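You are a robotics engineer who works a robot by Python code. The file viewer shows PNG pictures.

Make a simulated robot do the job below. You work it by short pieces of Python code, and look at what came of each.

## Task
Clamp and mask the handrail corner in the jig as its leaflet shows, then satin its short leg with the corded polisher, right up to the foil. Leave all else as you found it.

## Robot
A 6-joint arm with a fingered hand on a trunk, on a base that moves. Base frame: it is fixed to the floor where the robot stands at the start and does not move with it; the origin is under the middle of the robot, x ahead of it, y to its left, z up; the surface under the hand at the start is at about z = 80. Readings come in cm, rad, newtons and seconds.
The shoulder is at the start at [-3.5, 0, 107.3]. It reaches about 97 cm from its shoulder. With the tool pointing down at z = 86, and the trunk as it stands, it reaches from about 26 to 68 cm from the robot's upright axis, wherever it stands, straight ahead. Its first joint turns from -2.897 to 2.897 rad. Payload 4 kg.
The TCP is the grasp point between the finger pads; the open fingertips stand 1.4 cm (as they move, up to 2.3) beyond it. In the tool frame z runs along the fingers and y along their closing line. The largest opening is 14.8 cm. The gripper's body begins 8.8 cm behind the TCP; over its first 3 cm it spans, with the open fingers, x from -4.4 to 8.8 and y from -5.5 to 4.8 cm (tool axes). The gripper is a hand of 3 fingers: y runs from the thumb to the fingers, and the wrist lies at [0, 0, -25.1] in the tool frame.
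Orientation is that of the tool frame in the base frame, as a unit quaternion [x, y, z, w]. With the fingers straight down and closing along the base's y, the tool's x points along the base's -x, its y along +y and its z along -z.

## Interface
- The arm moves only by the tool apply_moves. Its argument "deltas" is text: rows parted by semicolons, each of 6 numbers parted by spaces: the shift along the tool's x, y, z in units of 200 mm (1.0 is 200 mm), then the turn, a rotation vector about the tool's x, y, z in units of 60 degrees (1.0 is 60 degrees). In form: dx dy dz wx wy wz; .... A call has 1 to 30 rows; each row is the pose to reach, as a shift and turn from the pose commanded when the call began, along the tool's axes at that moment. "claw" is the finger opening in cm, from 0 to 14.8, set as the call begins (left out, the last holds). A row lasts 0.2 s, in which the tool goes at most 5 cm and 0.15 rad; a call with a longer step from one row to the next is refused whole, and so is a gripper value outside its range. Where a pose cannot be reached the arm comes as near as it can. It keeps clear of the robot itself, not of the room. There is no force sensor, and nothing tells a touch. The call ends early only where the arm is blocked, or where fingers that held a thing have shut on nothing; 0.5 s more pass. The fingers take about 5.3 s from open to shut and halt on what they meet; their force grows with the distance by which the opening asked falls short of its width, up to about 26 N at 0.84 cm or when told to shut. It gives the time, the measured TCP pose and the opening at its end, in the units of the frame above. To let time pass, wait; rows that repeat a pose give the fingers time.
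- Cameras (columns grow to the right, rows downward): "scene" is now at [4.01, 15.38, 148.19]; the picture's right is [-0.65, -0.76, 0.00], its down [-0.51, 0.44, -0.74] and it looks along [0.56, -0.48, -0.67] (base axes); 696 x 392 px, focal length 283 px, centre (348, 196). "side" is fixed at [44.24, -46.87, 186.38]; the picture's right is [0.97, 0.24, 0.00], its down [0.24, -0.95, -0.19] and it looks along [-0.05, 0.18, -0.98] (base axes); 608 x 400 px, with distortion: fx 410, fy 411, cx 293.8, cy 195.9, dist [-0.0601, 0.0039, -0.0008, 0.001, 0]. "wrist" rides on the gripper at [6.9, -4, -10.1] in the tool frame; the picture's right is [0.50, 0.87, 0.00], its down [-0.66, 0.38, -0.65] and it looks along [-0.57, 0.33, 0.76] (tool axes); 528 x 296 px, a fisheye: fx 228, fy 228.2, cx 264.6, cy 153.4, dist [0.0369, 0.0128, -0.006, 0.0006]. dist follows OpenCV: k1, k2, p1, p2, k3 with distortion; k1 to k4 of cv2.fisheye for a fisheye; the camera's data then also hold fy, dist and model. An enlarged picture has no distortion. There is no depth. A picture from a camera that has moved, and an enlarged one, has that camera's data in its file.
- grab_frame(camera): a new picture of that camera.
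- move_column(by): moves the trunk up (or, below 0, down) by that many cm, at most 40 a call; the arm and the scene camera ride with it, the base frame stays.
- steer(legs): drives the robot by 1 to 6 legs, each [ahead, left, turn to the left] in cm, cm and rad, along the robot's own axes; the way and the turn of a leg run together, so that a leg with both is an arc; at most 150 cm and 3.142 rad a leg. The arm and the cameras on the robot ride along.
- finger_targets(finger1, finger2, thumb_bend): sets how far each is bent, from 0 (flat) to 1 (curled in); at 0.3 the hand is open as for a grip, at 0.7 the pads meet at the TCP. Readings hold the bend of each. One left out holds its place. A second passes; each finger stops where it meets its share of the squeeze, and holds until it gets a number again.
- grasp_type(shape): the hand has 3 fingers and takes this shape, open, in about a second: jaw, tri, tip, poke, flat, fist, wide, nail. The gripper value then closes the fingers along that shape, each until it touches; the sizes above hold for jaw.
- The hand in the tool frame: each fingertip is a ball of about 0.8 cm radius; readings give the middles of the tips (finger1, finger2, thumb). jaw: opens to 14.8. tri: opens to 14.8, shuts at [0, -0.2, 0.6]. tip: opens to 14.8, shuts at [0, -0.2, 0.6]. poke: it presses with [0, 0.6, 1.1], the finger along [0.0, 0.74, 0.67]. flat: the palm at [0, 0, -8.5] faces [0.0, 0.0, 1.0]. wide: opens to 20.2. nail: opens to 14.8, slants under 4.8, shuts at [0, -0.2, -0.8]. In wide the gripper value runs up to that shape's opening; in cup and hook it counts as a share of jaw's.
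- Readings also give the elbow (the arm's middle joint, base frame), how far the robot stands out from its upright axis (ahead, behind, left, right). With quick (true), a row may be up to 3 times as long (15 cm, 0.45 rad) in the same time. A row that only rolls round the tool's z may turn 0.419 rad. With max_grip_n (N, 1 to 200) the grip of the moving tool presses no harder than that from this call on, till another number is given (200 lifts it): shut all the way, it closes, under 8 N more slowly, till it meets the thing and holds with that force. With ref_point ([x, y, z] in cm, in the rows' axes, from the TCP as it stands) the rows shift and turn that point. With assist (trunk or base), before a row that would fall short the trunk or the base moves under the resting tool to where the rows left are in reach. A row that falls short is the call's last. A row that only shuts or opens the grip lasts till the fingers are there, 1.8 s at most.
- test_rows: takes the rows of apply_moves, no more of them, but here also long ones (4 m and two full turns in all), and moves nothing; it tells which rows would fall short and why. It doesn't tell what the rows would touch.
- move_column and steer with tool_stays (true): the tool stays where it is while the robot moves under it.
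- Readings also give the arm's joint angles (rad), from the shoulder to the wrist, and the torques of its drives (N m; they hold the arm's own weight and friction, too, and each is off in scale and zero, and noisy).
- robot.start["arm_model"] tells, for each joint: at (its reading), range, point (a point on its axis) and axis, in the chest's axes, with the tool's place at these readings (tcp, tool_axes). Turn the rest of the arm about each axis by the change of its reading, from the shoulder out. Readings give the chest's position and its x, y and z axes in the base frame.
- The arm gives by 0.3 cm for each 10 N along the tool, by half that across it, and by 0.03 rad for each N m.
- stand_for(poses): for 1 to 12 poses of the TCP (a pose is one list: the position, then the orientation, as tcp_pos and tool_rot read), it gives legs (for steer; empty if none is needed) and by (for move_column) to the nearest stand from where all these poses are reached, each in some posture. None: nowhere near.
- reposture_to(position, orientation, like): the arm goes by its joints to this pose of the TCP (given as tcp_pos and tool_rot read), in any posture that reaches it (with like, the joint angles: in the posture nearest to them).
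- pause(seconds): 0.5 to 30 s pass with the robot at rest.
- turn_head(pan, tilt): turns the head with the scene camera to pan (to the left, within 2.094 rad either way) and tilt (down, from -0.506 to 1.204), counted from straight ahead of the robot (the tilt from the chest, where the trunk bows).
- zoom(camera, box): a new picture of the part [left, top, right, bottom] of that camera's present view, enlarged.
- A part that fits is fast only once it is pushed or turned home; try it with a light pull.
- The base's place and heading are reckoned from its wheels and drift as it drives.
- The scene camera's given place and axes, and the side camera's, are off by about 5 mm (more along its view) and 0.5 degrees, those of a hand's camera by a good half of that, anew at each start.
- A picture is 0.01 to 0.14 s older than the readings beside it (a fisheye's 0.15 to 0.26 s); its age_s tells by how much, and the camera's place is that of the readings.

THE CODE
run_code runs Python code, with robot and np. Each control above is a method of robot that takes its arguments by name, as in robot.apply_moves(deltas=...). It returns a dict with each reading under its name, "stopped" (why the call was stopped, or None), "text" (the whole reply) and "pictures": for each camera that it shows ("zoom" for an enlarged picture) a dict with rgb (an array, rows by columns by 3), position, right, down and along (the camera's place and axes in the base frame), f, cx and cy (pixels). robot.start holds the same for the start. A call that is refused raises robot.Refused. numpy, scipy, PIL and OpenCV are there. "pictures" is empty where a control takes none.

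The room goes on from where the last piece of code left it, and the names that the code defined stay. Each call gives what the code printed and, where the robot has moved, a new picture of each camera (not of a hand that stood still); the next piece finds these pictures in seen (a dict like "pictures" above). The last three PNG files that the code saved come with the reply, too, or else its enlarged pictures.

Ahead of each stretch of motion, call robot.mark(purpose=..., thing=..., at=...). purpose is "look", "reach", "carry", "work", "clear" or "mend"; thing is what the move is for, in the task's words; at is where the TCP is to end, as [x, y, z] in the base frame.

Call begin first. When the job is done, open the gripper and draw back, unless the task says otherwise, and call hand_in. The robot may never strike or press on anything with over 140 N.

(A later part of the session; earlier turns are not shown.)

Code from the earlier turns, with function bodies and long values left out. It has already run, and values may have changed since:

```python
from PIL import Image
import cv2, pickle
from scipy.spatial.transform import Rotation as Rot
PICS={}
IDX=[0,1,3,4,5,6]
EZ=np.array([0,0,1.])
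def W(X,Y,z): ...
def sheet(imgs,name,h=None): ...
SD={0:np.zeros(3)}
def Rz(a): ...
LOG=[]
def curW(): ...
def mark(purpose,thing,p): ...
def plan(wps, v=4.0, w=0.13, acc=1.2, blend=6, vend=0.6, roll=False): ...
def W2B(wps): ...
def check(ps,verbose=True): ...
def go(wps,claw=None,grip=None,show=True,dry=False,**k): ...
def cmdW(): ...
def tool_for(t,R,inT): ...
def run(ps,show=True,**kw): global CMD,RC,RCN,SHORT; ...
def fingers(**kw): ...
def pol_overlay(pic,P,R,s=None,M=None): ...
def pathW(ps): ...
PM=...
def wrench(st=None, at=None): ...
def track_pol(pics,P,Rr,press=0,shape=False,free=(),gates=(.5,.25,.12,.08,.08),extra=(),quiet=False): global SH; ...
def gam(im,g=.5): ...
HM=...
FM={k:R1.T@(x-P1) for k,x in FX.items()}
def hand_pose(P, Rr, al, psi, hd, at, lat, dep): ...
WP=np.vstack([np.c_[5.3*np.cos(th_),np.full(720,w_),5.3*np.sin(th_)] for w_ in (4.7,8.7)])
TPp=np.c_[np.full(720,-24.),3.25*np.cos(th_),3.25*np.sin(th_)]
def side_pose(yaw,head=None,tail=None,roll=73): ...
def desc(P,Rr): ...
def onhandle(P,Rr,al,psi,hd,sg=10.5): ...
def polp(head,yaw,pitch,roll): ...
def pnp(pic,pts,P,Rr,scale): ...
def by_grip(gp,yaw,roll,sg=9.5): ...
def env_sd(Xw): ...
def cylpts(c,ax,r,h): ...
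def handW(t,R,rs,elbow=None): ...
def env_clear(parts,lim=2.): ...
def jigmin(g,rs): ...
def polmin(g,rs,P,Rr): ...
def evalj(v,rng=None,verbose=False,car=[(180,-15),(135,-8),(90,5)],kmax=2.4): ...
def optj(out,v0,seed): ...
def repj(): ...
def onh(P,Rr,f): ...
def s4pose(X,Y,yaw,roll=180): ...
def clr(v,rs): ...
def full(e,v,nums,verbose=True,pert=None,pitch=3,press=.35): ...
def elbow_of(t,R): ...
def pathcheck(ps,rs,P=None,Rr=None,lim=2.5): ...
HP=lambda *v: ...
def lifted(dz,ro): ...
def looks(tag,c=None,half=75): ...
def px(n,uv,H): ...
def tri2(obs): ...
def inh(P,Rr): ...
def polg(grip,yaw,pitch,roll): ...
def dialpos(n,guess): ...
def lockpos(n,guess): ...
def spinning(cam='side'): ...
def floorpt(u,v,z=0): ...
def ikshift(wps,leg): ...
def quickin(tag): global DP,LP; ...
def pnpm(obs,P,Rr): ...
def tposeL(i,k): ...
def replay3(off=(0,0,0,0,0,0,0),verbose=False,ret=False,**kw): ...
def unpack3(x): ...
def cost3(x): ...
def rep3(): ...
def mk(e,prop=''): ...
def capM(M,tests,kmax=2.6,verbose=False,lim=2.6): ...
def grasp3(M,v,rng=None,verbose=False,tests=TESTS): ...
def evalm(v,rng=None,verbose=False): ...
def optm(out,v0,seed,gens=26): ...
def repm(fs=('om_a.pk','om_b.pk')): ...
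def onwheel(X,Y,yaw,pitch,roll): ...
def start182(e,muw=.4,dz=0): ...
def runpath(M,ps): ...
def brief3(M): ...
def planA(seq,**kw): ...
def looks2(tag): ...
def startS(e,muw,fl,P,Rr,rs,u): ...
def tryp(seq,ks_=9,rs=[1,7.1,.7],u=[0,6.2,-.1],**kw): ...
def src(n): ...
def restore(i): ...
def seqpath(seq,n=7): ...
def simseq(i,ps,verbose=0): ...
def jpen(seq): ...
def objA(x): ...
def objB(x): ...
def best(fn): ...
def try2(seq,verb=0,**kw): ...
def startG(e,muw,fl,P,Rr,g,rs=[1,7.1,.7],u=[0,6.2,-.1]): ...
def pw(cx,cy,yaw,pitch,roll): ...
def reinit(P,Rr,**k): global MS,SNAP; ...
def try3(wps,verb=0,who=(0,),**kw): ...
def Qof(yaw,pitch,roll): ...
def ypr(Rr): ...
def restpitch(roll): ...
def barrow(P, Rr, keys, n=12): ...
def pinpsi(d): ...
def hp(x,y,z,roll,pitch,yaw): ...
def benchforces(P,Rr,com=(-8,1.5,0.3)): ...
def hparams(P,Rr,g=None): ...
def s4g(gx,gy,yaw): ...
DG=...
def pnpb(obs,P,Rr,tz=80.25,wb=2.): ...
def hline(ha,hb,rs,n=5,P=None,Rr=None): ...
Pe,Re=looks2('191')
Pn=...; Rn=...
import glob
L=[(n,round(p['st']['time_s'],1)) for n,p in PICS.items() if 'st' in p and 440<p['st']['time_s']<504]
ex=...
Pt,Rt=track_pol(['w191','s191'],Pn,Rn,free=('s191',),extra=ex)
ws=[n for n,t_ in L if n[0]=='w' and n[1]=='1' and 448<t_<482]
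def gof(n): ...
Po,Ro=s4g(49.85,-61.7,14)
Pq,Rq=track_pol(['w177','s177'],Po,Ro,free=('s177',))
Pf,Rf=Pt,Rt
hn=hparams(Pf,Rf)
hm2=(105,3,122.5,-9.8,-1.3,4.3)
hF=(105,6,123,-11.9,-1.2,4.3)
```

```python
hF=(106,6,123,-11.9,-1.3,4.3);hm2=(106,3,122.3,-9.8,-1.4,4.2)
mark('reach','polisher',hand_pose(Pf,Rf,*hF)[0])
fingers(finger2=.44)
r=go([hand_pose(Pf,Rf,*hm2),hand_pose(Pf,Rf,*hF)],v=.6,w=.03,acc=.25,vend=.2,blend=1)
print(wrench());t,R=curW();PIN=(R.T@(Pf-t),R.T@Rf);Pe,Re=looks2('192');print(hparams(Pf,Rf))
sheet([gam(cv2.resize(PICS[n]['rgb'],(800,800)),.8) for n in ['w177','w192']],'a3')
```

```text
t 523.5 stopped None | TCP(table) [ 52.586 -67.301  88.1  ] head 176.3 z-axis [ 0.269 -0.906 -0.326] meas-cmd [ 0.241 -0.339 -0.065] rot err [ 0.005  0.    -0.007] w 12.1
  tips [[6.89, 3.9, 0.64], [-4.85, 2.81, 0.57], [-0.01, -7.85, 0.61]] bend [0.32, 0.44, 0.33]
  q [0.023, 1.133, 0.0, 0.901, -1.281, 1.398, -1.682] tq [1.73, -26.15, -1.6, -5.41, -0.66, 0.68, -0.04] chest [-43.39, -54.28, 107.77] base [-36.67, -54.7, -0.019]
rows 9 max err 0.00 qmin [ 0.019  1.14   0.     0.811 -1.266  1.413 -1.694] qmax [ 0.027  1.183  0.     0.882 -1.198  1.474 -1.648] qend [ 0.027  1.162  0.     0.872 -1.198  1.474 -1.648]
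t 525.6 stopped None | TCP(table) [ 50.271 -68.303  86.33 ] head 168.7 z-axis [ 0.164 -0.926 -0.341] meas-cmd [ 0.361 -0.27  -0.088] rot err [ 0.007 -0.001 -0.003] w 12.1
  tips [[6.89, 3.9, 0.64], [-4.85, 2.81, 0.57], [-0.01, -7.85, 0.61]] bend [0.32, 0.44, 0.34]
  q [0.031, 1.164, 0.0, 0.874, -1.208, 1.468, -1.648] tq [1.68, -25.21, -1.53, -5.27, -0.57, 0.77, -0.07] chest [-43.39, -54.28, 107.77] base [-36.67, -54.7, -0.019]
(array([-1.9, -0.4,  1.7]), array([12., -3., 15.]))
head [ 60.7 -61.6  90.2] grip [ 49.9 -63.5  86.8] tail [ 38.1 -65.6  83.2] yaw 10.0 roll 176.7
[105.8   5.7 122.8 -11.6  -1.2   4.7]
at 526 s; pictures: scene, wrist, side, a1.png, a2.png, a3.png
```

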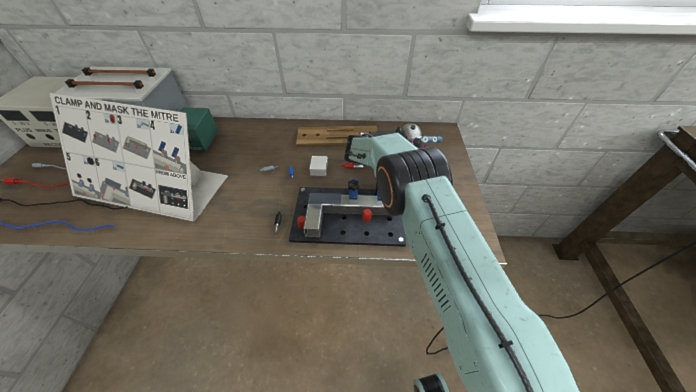

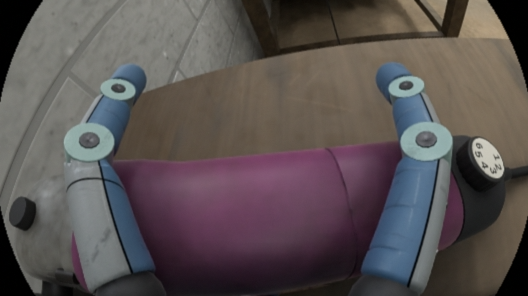

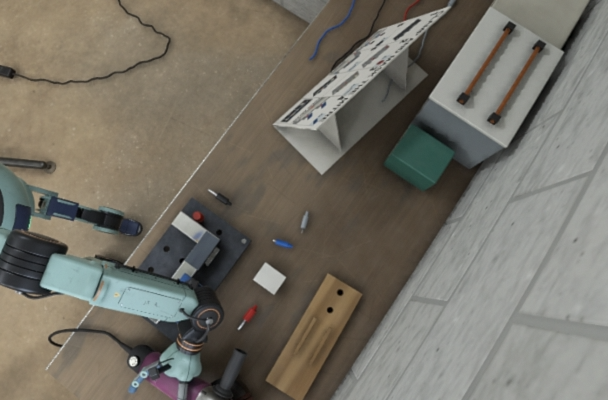

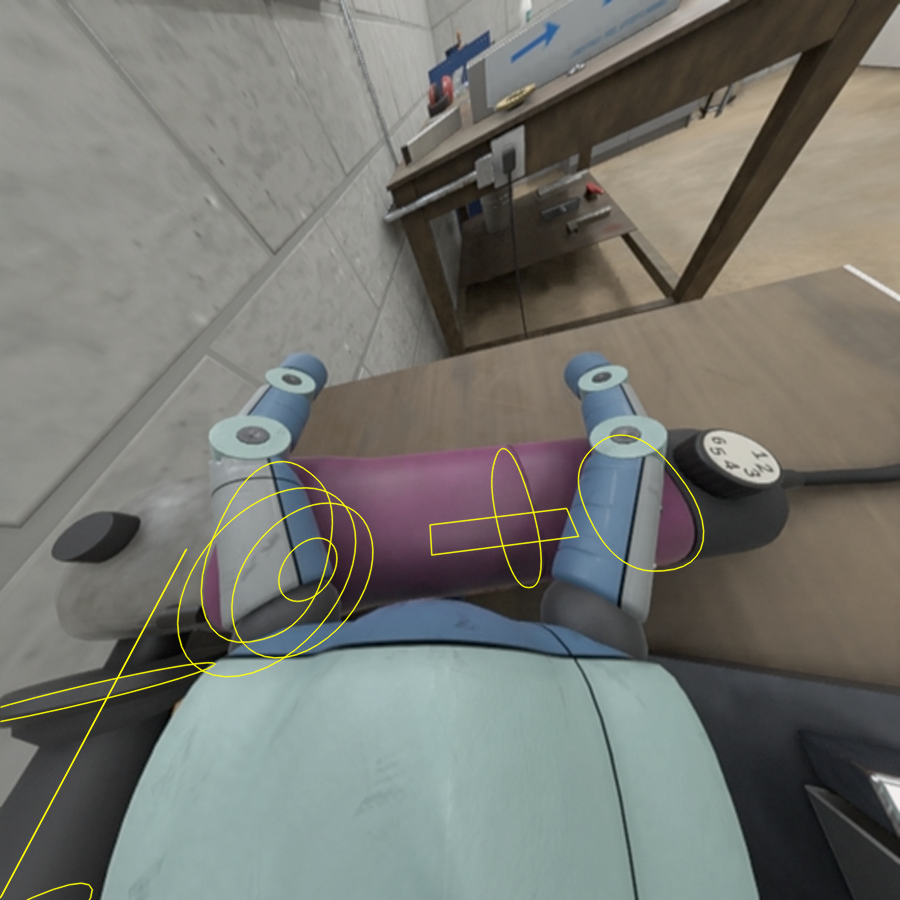

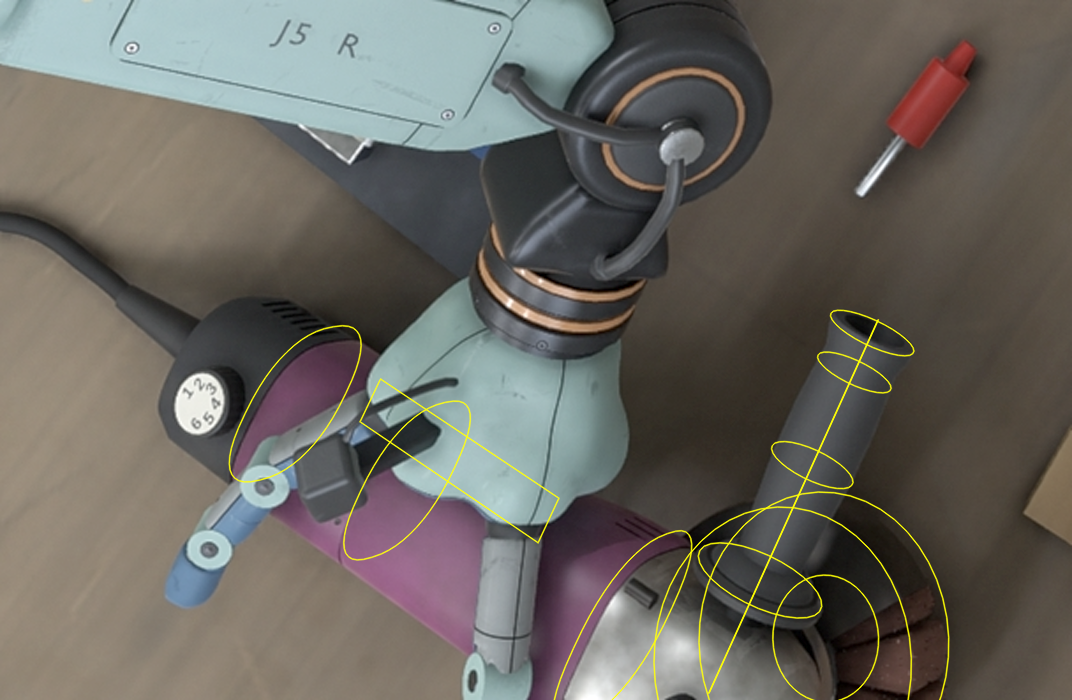

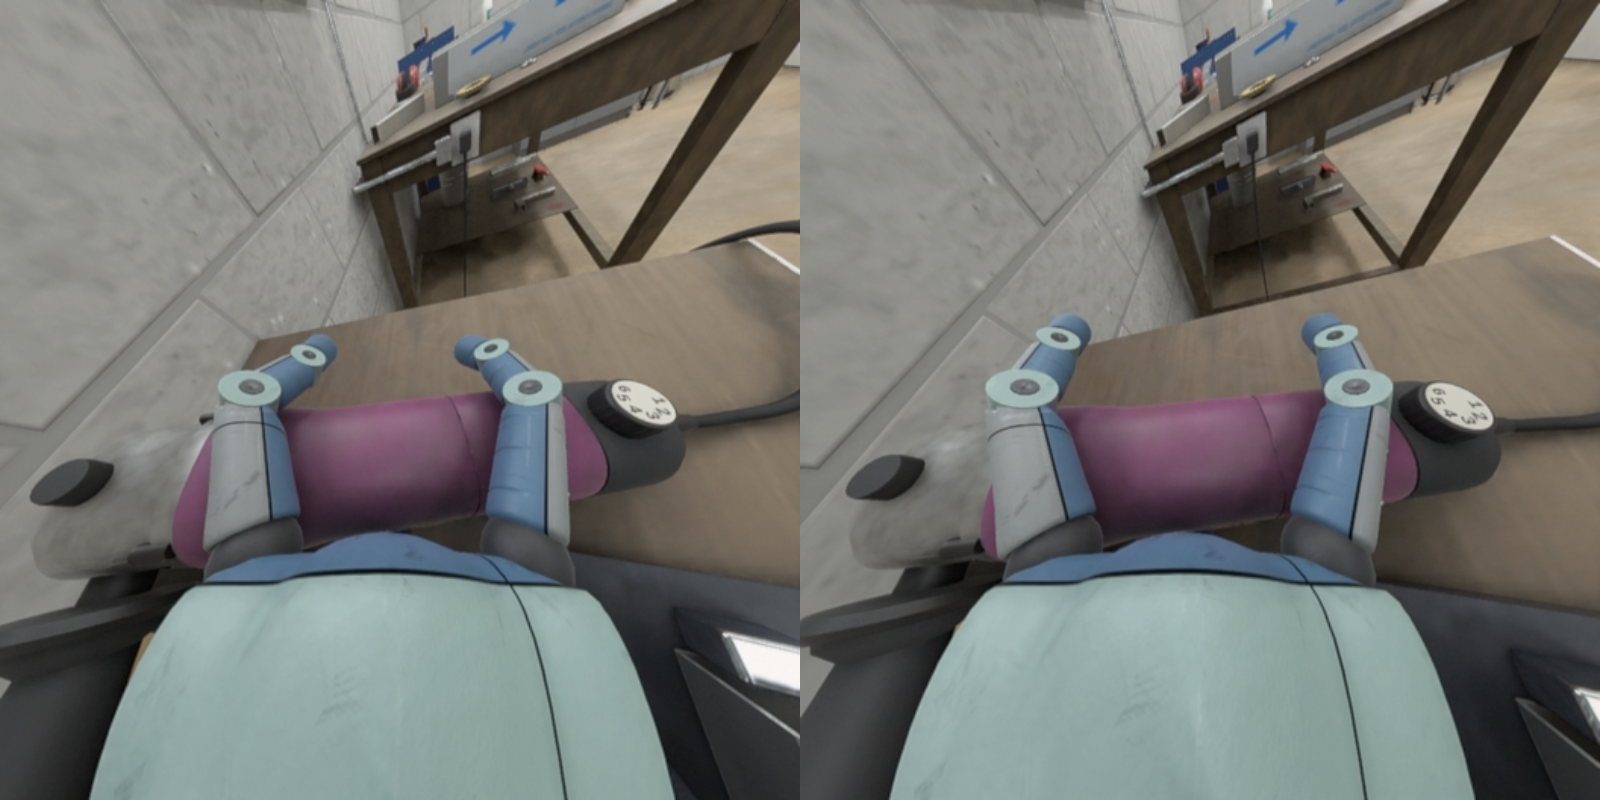

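```python
tc,Rcm=cmdW()
g1=(tc-Rf[:,0]*.45+EZ*.1,Rcm)
mark('reach','polisher',g1[0])
r=go([g1],v=.3,vend=.2,show=False);print(hparams(Pf,Rf))
fingers(finger1=.52,thumb_bend=.52)
up=(g1[0]+EZ*4.2,Rcm)
pb=plan(W2B([up]),v=1.1,acc=.5,vend=.35);e,_=check(pb);assert e<.5
fingers(finger1=.76,finger2=.70,thumb_bend=.76)
mark('carry','polisher',W(15,-43,88))
r=run(pb)
print(wrench())
g=hand_pose(Pf,Rf,107,3,120,-11.9,-2.6,4.1);PIN=(g[1].T@(Pf-g[0]),g[1].T@Rf)
print('spin',spinning());Pe,Re=looks2('193')
sheet([gam(cv2.resize(PICS[n]['rgb'],(800,800)),.8) for n in ['w178','w193']],'a3')
```

```text
[105.8   5.5 122.9 -12.1  -1.4   4.7]
t 527.6 stopped None | TCP(table) [ 49.759 -68.477  86.27 ] head 168.9 z-axis [ 0.165 -0.926 -0.339] meas-cmd [ 0.274 -0.37  -0.117] rot err [ 0.009  0.    -0.002] w 5.81
  tips [[3.75, 2.22, 0.76], [-4.85, 2.81, 0.57], [0.09, -3.98, 0.61]] bend [0.51, 0.44, 0.52]
  q [0.03, 1.148, 0.0, 0.909, -1.21, 1.461, -1.628] tq [1.9, -25.49, -1.47, -5.29, -0.65, 0.72, -0.04] chest [-43.39, -54.28, 107.77] base [-36.67, -54.7, -0.019]
rows 7 max err 0.00 qmin [ 0.026  1.062  0.     0.911 -1.199  1.469 -1.663] qmax [ 0.026  1.14   0.     0.956 -1.196  1.481 -1.632] qend [ 0.026  1.062  0.     0.956 -1.196  1.481 -1.663]
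t 528.9 stopped None | TCP(table) [ 49.723 -68.887  86.91 ] head 167.7 z-axis [ 0.155 -0.928 -0.339] meas-cmd [ 0.241 -0.78   0.523] rot err [0.003 0.008 0.015] w 1.17
  tips [[1.49, 0.76, 0.29], [-4.8, 3.0, 1.09], [0.01, -1.41, 0.65]] bend [0.67, 0.43, 0.68]
  q [0.037, 1.148, 0.0, 0.901, -1.208, 1.468, -1.625] tq [-4.72, -20.56, -1.59, -2.99, 1.27, -1.49, -0.45] chest [-43.52, -54.25, 107.7] base [-36.54, -54.24, -0.02]
t 531.9 stopped None | TCP(table) [ 49.58  -68.428  90.58 ] head 168.7 z-axis [ 0.159 -0.926 -0.341] meas-cmd [ 0.095 -0.322 -0.007] rot err [ 0.004  0.002 -0.009] w 0.16
  tips [[1.23, 0.4, 0.21], [-4.98, 4.14, 0.93], [-0.01, -0.53, 0.67]] bend [0.69, 0.39, 0.7]
  q [0.031, 1.054, 0.0, 0.974, -1.204, 1.475, -1.663] tq [2.79, -41.14, -1.57, -12.63, -4.56, 3.26, 0.87] chest [-43.19, -54.29, 107.78] base [-36.53, -54.24, -0.02]
(array([  0.1,   0.7, -22.7]), array([-111.,   98.,  -42.]))
Traceback (most recent call last):
  File "code303", line 14, in spinning
    t,R=curW();c=t+R@PIN[0]+R@PIN[1]@[1,7.5,-1];a=ZW(cam,c,22,'wh1')['rgb'].astype(float);b=ZW(cam,c,22,'wh2')['rgb'].astype(float);d=abs(cv2.GaussianBlur((a-b).mean(2),(0,0),3));return round(float(np.percentile(d,99)),1)
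                                                  ~~^^^^^^^^^^^^^^^^
  File "code16", line 2, in ZW
    def ZW(cam,Xw,half,name,save=False,asp=None): return ZP(cam,Xw if cam=='side' else toB(Xw),half,name,save,asp)
                                                         ~~^^^^^^^^^^^^^^^^^^^^^^^^^^^^^^^^^^^^^^^^^^^^^^^^^^^^^^^
  File "code11", line 23, in ZP
    p=Z(cam,box,name,save);p['st']={k:v for k,v in ST.items() if k not in('pictures','arm_model')};p['stand']=STAND
  File "code6", line 10, in Z
    r=robot.zoom(camera=cam,box=box)
Refused: the box must be [left, top, right, bottom]
at 533 s; pictures: scene, wrist, side
```

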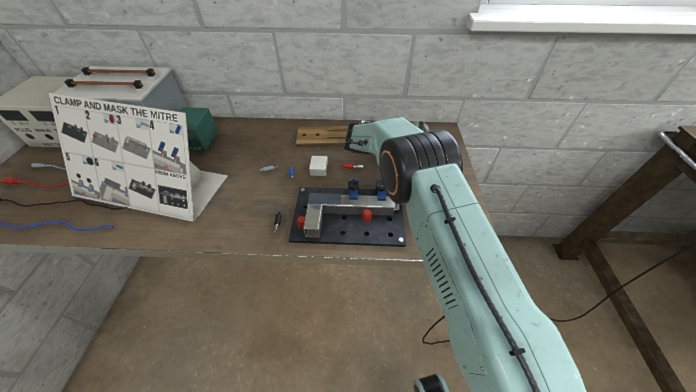

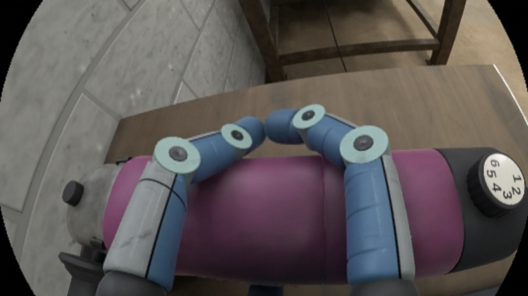

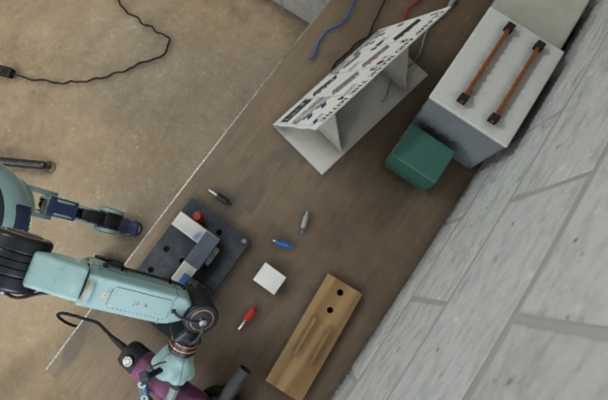

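```python
Pe,Re=looks2('193')
sheet([gam(cv2.resize(PICS[n]['rgb'],(900,900)),.8) for n in ['w178','w193']],'a3')
```

```text
head [ 60.8 -62.4  93.4] grip [ 50.  -63.6  89.8] tail [ 38.2 -64.9  85.9] yaw 6.2 roll 177.0
at 538 s; pictures: a1.png, a2.png, a3.png
```

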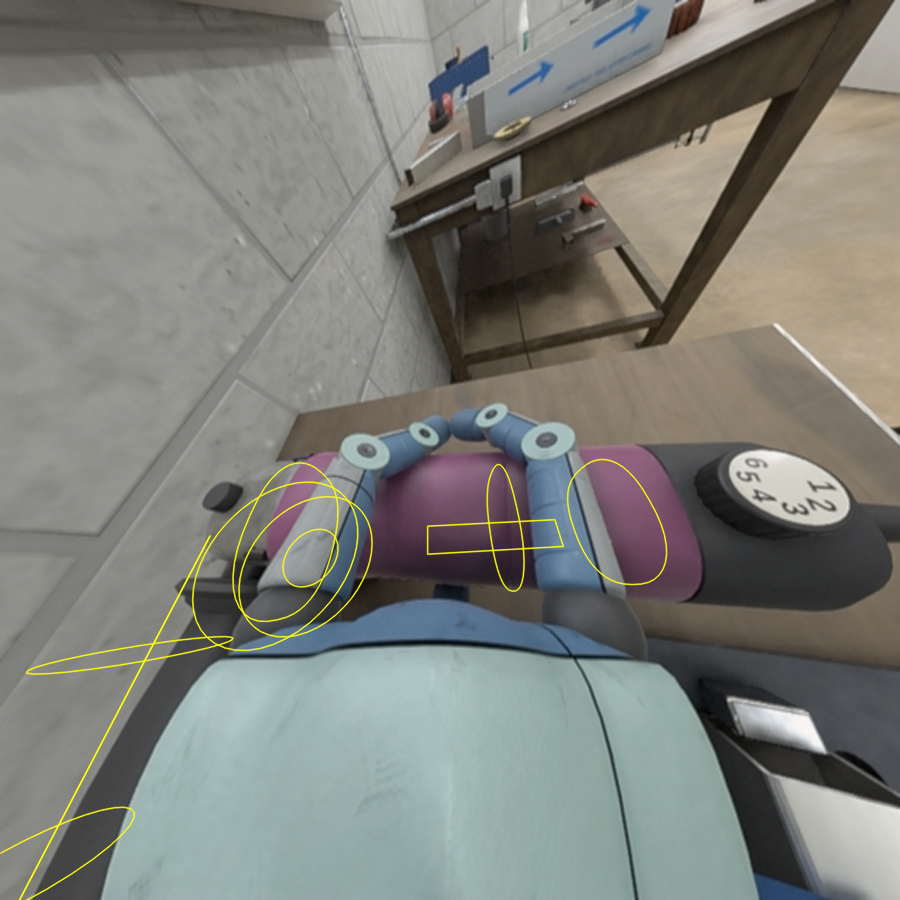

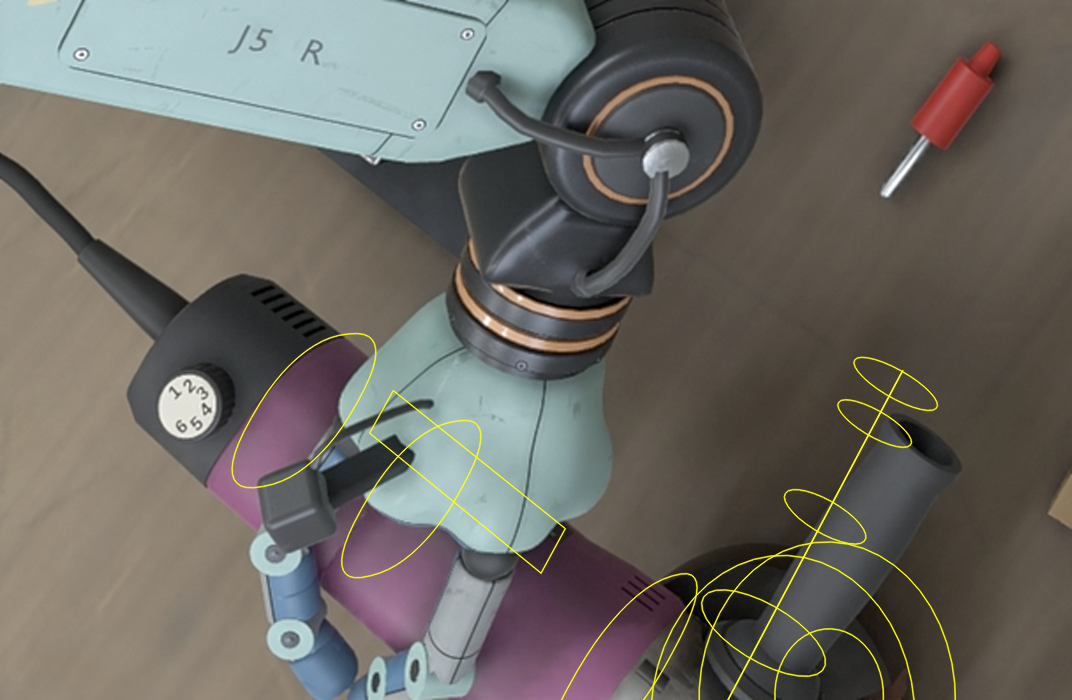

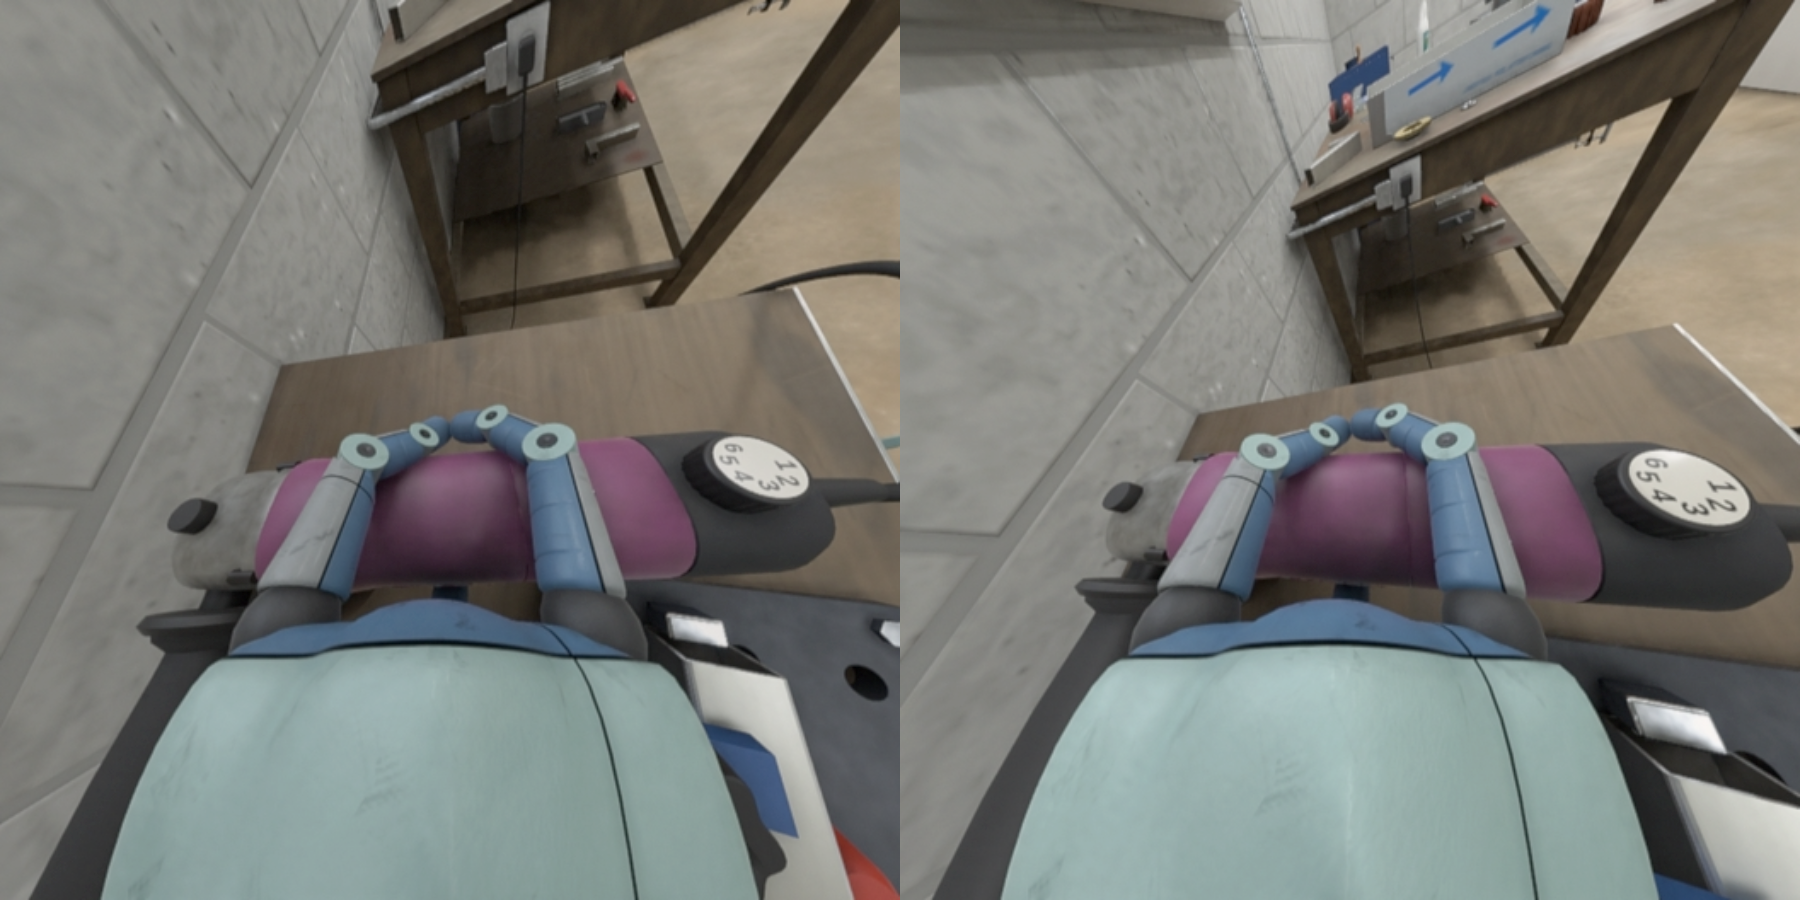

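```python
Pn,Rn=pnpm([('w193','dial',(789,487),900),('w193','lock',(218,495),900),('s193','htop',(924,445),700),('s193','dial',(187,405),700)],Pe,Re)
print(desc(Pn,Rn),hparams(Pn,Rn))
ex=[('w193',FM['dial'],px('w193',(789,487),900),10),('w193',FM['lock'],px('w193',(218,495),900),10),('s193',FM['dial'],px('s193',(187,405),700),3),('s193',FM['htop'],px('s193',(924,445),700),3)]
Pt,Rt=track_pol(['w193','s193'],Pn,Rn,free=('s193',),extra=ex);print(desc(Pt,Rt),hparams(Pt,Rt),(Pt+WP@Rt.T)[:,2].min());inh(Pt,Rt)
for n,d_,l_ in [('w178',(760,469),(188,514)),('w179',(783,486),(207,498)),('w181',(787,495),(210,491))]:
    g=gof(n);t,R=curW();P_=g[0]+g[1]@R.T@(Pt-t);R_=g[1]@R.T@Rt
    P_,R_=track_pol([n],P_,R_,extra=[(n,FM['dial'],px(n,d_,900),10),(n,FM['lock'],px(n,l_,900),10)],quiet=True);print(n,hparams(P_,R_,g))
P_,R_=track_pol(['w193'],Pt,Rt,extra=ex[:2],quiet=True);print(hparams(P_,R_))
```

```text
res [0.11 0.01 0.03 0.21]
head [ 61.1 -63.7  90.6] grip [ 49.7 -63.6  90. ] tail [ 37.2 -63.5  89.4] yaw -0.3 roll 168.3 [ 99.   -8.4 132.1 -12.2  -2.2   4.4]
res 0.037 {'w193': [7, 6, 1], 's193': [6, 2, 20]} axis@grip [ 49.352 -63.709  89.988] a [ 0.999 -0.005  0.052] roll 169.7
head [ 61.1 -63.8  90.6] grip [ 49.7 -63.7  90. ] tail [ 37.2 -63.6  89.4] yaw -0.3 roll 169.7 [100.3  -8.4 132.1 -12.1  -2.2   4.3] 81.066315871453
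alpha 100.3 psi -8.4 at -12.1 dep 4.3 tips [[-12.6, -2.0, -5.0], [-11.1, 5.1, -4.2], [-11.0, -1.6, -5.2]]
w178 [104.   -5.5 133.  -12.9  -1.8   4.4]
w179 [105.2  -9.5 134.3 -13.   -1.9   4.5]
w181 [106.9  -6.4 127.1 -11.3  -2.3   4. ]
[102.3 -11.5 136.  -13.2  -1.8   4.5]
at 538 s; pictures: none, as the robot has not moved
```

```python
PIN=inh(Pt,Rt);Pc,Rc=Pt,Rt
DP=np.array(px('w193',(789,487),900));LP=np.array(px('w193',(221,496),900));quickin('194')
def polpts():
    S=[np.c_[WP[::20],np.zeros(len(WP[::20]))]];th=np.linspace(0,2*np.pi,36)
    S.append(np.c_[5.3*np.cos(th),np.full(36,4.7),5.3*np.sin(th),np.zeros(36)])
    return {'wheel':np.vstack(S),'barrel':np.array([[a_,0,0,3.1 if a_<-8 else 3.6] for a_ in np.arange(-24,1,1.5)]),'boot':np.array([[a_,0,0,.8] for a_ in np.arange(-32,-25,1.5)]),'lock':np.array([[0,-3.6,0,.7]])}
PP=polpts()
def polenv(g,lim=3,PI=None):
    PI=PI or PIN;P,Rr=g[0]+g[1]@PI[0],g[1]@PI[1];return env_clear({k:np.c_[P+S[:,:3]@Rr.T,S[:,3]] for k,S in PP.items()},lim)
wps=[tool_for(*polg((49,-63.6,94.5),0,-4,163),PIN),tool_for(*polg((44,-62.5,96),0,-4,128),PIN),tool_for(*polg((36,-59,96.5),0,-2,92),PIN)]
pb=plan(W2B(wps),v=1.5,w=.07,acc=.3,vend=.3,blend=4);e,Q=check(pb);print(Q[::3][:,IDX].round(2))
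for g in pathW(pb)[::3]: print(polenv(g),env_clear(handW(*g,[1,6.4,.6],elbow_of(*g)),3))
```

```text
alpha 100.3 psi -8.4 at -12.1 dep 4.3 tips [[-12.6, -2.0, -5.0], [-11.1, 5.1, -4.2], [-11.0, -1.6, -5.2]]
dial [462.5 285.4] 2068.0 lock [131.2 292. ] moved [-0.3 -0.3] [1.6 1. ]
rows 28 max err 0.00 qmin [ 0.027  0.364  0.     0.982 -1.192  0.64  -2.622] qmax [ 0.327  1.042  0.     1.813  0.328  1.471 -1.655] qend [ 0.327  0.364  0.     1.813  0.328  0.64  -2.622]
[[ 0.03  1.04  0.98 -1.19  1.47 -1.66]
 [ 0.03  0.97  1.04 -1.16  1.43 -1.66]
 [ 0.05  0.86  1.15 -1.08  1.34 -1.67]
 [ 0.08  0.73  1.28 -0.94  1.18 -1.69]
 [ 0.12  0.62  1.41 -0.76  1.01 -1.77]
 [ 0.17  0.53  1.52 -0.55  0.85 -1.9 ]
 [ 0.23  0.45  1.64 -0.28  0.73 -2.1 ]
 [ 0.27  0.4   1.73  0.    0.66 -2.33]
 [ 0.31  0.37  1.78  0.21  0.64 -2.52]
 [ 0.33  0.36  1.81  0.33  0.64 -2.62]]
{'wheel': {'bench': 1.47}} {}
{} {}
{} {}
{} {}
{} {}
{} {}
{} {}
{} {}
{} {}
{} {}
at 540 s; pictures: 1569_zoom.png
```

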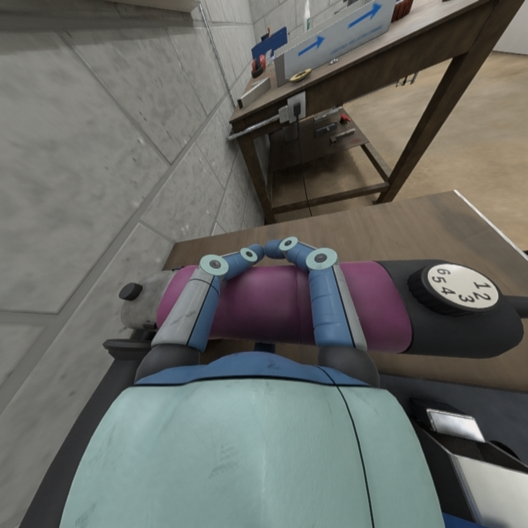

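```python
wps=[tool_for(*polg((49,-63.6,94),0,-4,163),PIN),tool_for(*polg((45.5,-63.3,95),0,-4,128),PIN),tool_for(*polg((40,-62.5,95),0,-4,92),PIN)]
mark('carry','polisher',wps[-1][0])
r=go(wps,v=1.5,w=.07,acc=.3,vend=.3,blend=4)
print(wrench());quickin('195');Pe,Re=looks2('195');print('spin',spinning())
```

```text
rows 28 max err 0.00 qmin [ 0.028  0.466  0.     0.984 -1.192  0.64  -2.718] qmax [ 0.395  1.041  0.     1.693  0.368  1.47  -1.655] qend [ 0.395  0.466  0.     1.693  0.368  0.644 -2.718]
t 546.7 stopped None | TCP(table) [ 40.565 -64.304  90.39 ] head 137.0 z-axis [ 0.217  0.14  -0.966] meas-cmd [ 0.269 -0.229 -0.135] rot err [0.004 0.001 0.001] w 0.32
  tips [[1.15, 0.54, 0.26], [-5.33, 3.95, 0.88], [-0.01, -0.75, 0.81]] bend [0.69, 0.38, 0.7]
  q [0.396, 0.471, 0.0, 1.686, 0.365, 0.642, -2.714] tq [3.13, -33.57, -1.42, -13.65, 1.49, -1.59, -0.02] chest [-43.21, -54.29, 107.78] base [-36.53, -54.24, -0.02]
(array([ -0.2,  -0.2, -22.6]), array([-88.,  90.,  -7.]))
dial [471.6 301.7] 2571.0 lock [139.7 281.5] moved [ 9.  16.2] [  8.5 -10.5]
head [ 51.7 -62.7  95.7] grip [ 40.3 -62.7  94.9] tail [ 27.8 -62.7  94. ] yaw -0.1 roll 92.2
spin 61.1
at 552 s; pictures: scene, wrist, side, a1.png, a2.png, a3.png
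```

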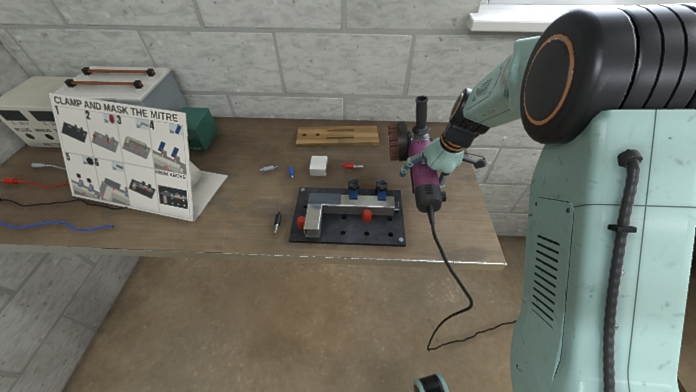

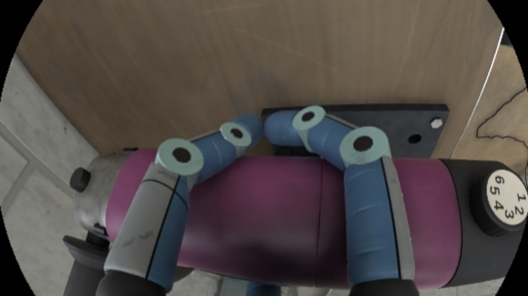

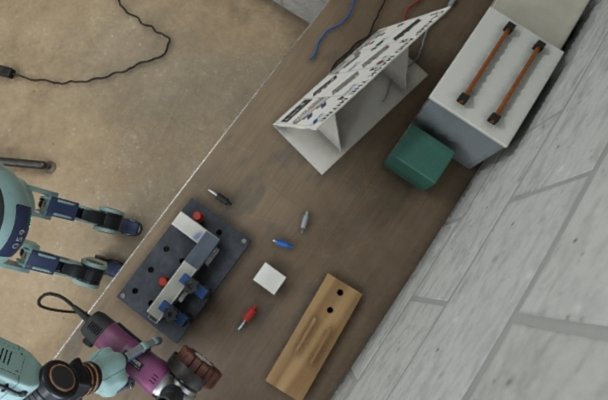

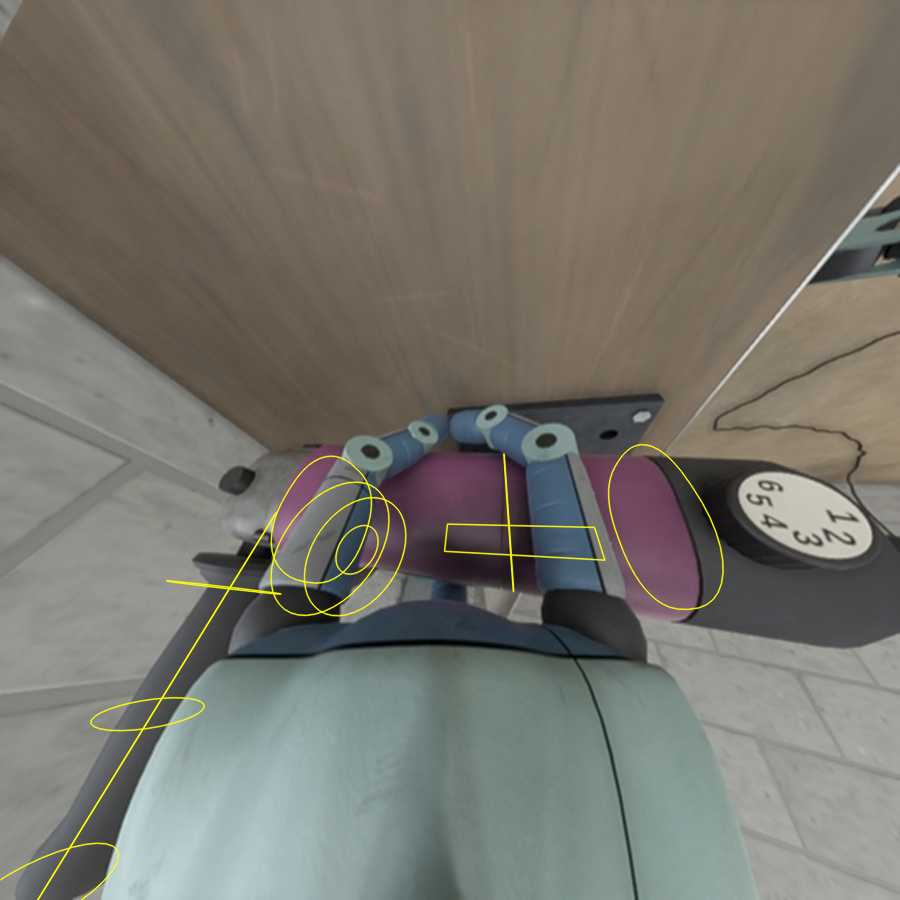

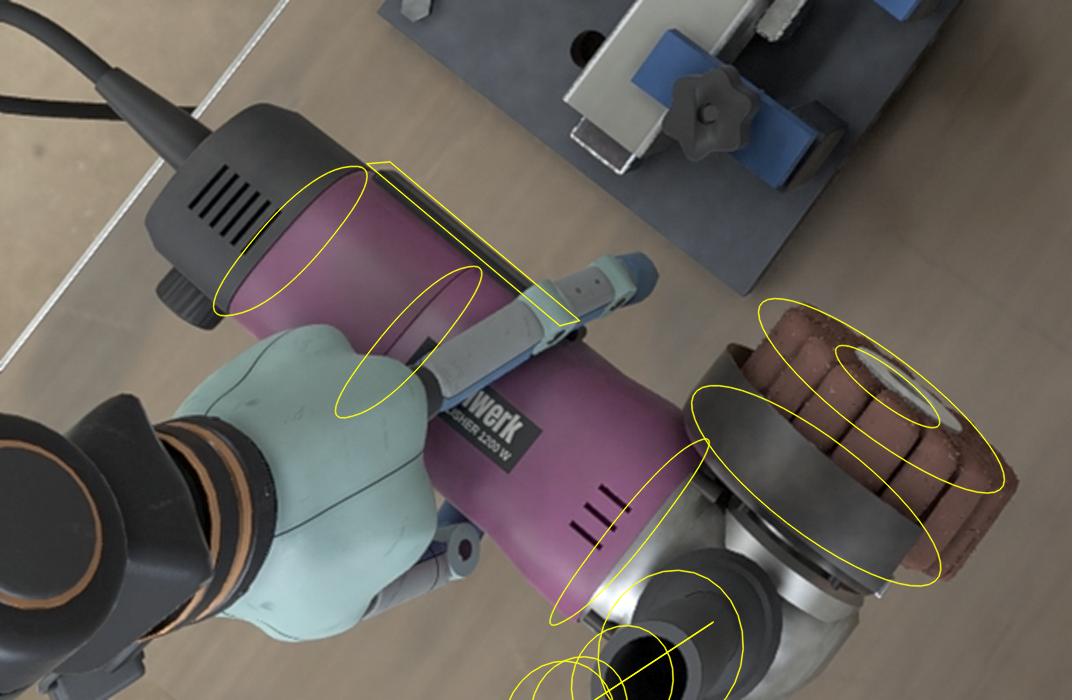

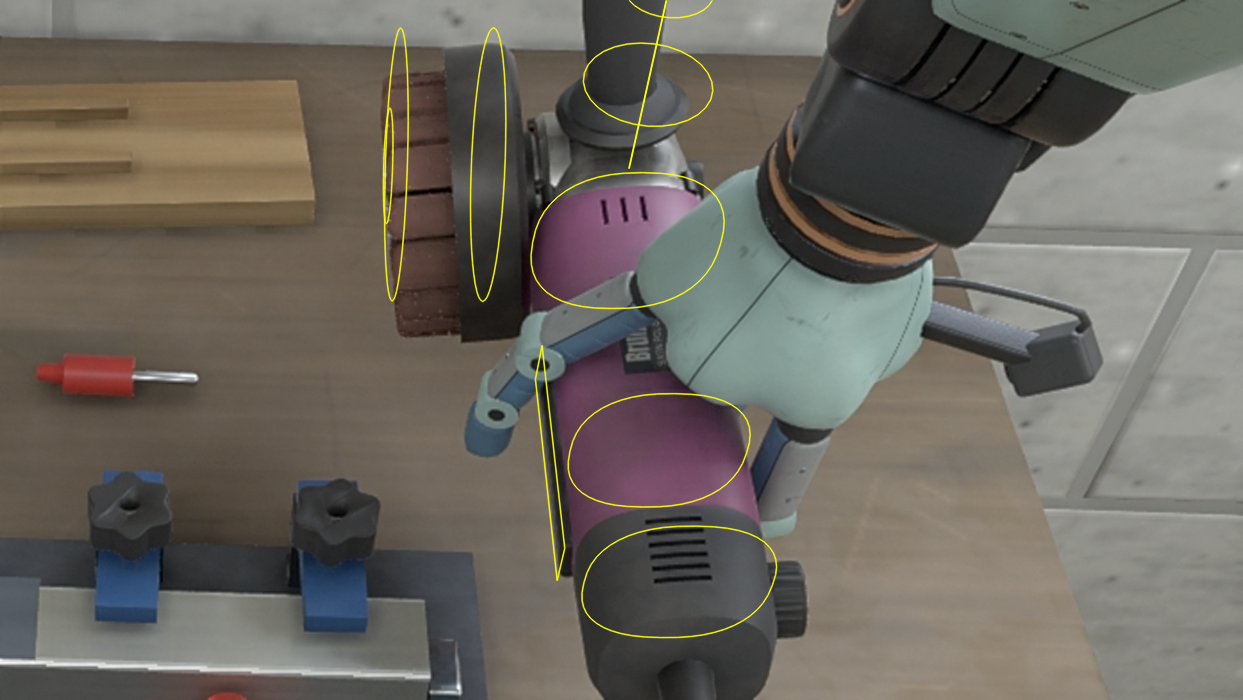

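```python
quickin('196')
obs=[('w195','dial',(804,514),900),('w195','lock',(235,480),900),('s195','htop',(647,676),700),('s195','LfB',(543,433),700),('s195','LfS',(507,474),700),('s195','v2f',(614,529),700),('s195','v2r',(585,504),700),('c195','v2f',(625,198),700),('c195','v2r',(626,221),700),('c195','r6a',(655,581),700),('c195','r6b',(710,577),700),('s195','r6a',(227,168),700),('s195','r6b',(190,207),700)]
Pn,Rn=pnpm(obs,Pe,Re);print(desc(Pn,Rn),hparams(Pn,Rn),ypr(Rn));inh(Pn,Rn)
sheet([gam(pol_overlay('s195',Pn,Rn,700,HM+PM),.8)],'a2');sheet([gam(pol_overlay('c195',Pn,Rn,700,HM+PM),.8)],'a3')
```

```text
dial [471.9 301.8] 2595.5 lock [139.3 281.5] moved [0.4 0.1] [-0.4 -0. ]
res [0.52 0.27 0.24 0.28 0.17 0.14 0.2  0.09 0.04 0.13 0.2  0.27 0.24]
head [ 52.  -62.8  94.5] grip [ 40.5 -62.6  94.5] tail [ 28.  -62.5  94.6] yaw -0.8 roll 101.0 [109.4 -12.8 130.7 -12.3  -2.3   4. ] [ -0.802   0.378 101.007]
alpha 109.4 psi -12.8 at -12.3 dep 4.0 tips [[-12.5, -1.2, -5.0], [-10.7, 5.6, -2.9], [-10.7, -1.1, -5.2]]
at 554 s; pictures: a2.png, a3.png
```

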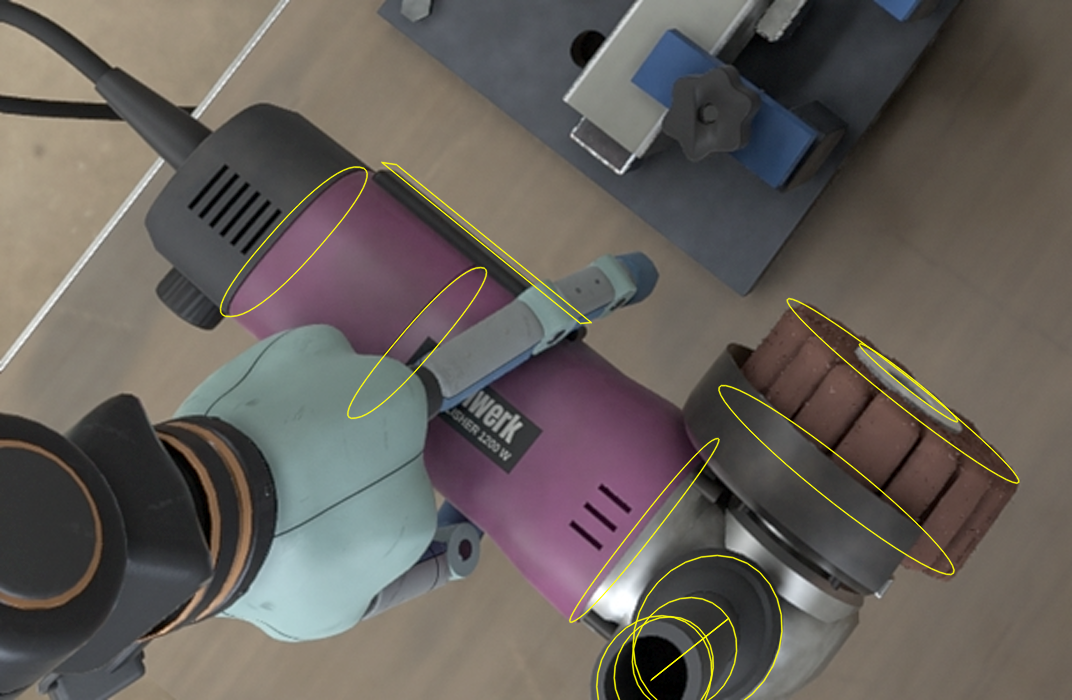

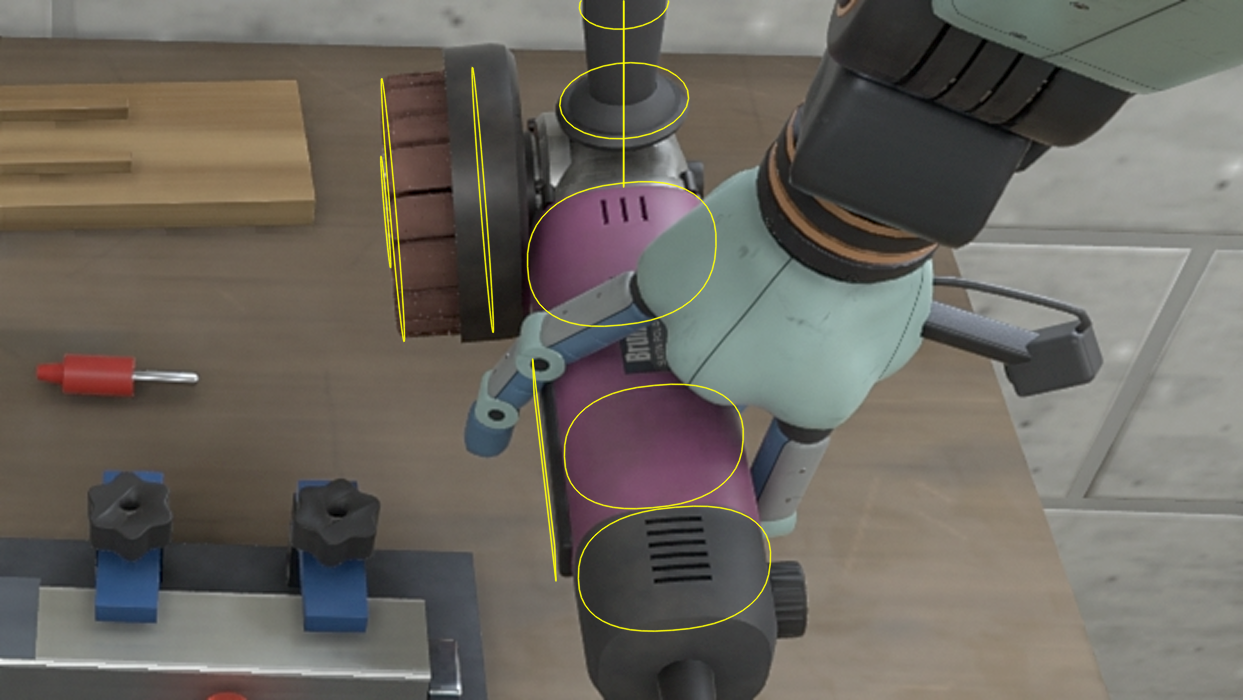

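```python
Pc,Rc=Pn,Rn;PIN=inh(Pc,Rc);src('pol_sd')
L=[(n,round(p['st']['time_s'])) for n,p in PICS.items() if 'st' in p and p['st'].get('time_s',0)<400 and p['cam']!='x'];print(L[-150:])
```

```text
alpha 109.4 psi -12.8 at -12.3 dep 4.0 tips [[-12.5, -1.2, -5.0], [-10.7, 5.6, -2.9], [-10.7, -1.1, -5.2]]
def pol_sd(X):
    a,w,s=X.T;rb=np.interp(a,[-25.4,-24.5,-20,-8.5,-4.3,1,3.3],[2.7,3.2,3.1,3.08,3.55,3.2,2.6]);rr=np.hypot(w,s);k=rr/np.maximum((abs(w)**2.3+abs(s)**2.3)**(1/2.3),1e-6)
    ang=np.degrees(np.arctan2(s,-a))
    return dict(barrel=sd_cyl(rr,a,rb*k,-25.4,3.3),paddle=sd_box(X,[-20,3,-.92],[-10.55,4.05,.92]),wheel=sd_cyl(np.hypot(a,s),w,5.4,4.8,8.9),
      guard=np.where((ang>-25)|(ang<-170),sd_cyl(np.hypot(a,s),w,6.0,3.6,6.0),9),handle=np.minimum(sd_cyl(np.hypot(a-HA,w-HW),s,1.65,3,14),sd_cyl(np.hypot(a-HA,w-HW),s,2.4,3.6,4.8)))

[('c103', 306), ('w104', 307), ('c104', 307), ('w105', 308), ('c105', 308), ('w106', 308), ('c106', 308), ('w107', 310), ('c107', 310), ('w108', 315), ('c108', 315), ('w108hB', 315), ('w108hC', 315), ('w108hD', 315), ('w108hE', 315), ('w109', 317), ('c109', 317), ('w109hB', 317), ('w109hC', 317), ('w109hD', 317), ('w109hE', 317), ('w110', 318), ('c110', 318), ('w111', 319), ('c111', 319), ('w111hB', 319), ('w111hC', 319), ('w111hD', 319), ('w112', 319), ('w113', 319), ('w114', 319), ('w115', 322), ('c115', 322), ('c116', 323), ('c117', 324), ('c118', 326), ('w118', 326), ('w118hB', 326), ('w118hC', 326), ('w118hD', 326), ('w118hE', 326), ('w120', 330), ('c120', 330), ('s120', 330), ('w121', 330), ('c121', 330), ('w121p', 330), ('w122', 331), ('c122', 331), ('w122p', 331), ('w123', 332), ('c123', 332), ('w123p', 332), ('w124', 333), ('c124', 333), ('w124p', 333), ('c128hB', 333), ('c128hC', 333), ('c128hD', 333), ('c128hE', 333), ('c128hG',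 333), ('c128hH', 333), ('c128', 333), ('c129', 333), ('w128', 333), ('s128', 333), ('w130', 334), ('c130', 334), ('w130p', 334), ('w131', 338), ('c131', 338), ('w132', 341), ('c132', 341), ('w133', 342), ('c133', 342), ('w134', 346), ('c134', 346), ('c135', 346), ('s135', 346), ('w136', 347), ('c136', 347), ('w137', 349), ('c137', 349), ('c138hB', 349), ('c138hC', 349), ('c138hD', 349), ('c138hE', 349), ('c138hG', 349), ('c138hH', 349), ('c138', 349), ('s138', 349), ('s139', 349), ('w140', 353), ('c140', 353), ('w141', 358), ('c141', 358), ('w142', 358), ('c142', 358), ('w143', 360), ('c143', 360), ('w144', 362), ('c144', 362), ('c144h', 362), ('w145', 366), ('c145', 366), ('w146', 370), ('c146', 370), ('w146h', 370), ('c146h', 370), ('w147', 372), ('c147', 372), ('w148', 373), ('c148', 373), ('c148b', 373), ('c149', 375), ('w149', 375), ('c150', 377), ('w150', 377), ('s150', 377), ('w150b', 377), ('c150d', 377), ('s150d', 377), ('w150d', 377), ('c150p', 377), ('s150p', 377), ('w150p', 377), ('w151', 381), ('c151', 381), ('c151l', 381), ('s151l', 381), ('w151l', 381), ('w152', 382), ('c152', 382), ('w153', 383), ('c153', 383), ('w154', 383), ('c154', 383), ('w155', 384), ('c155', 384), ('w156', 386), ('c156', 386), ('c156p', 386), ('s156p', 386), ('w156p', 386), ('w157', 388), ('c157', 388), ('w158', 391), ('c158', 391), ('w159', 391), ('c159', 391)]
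at 554 s; pictures: none, as the robot has not moved
```

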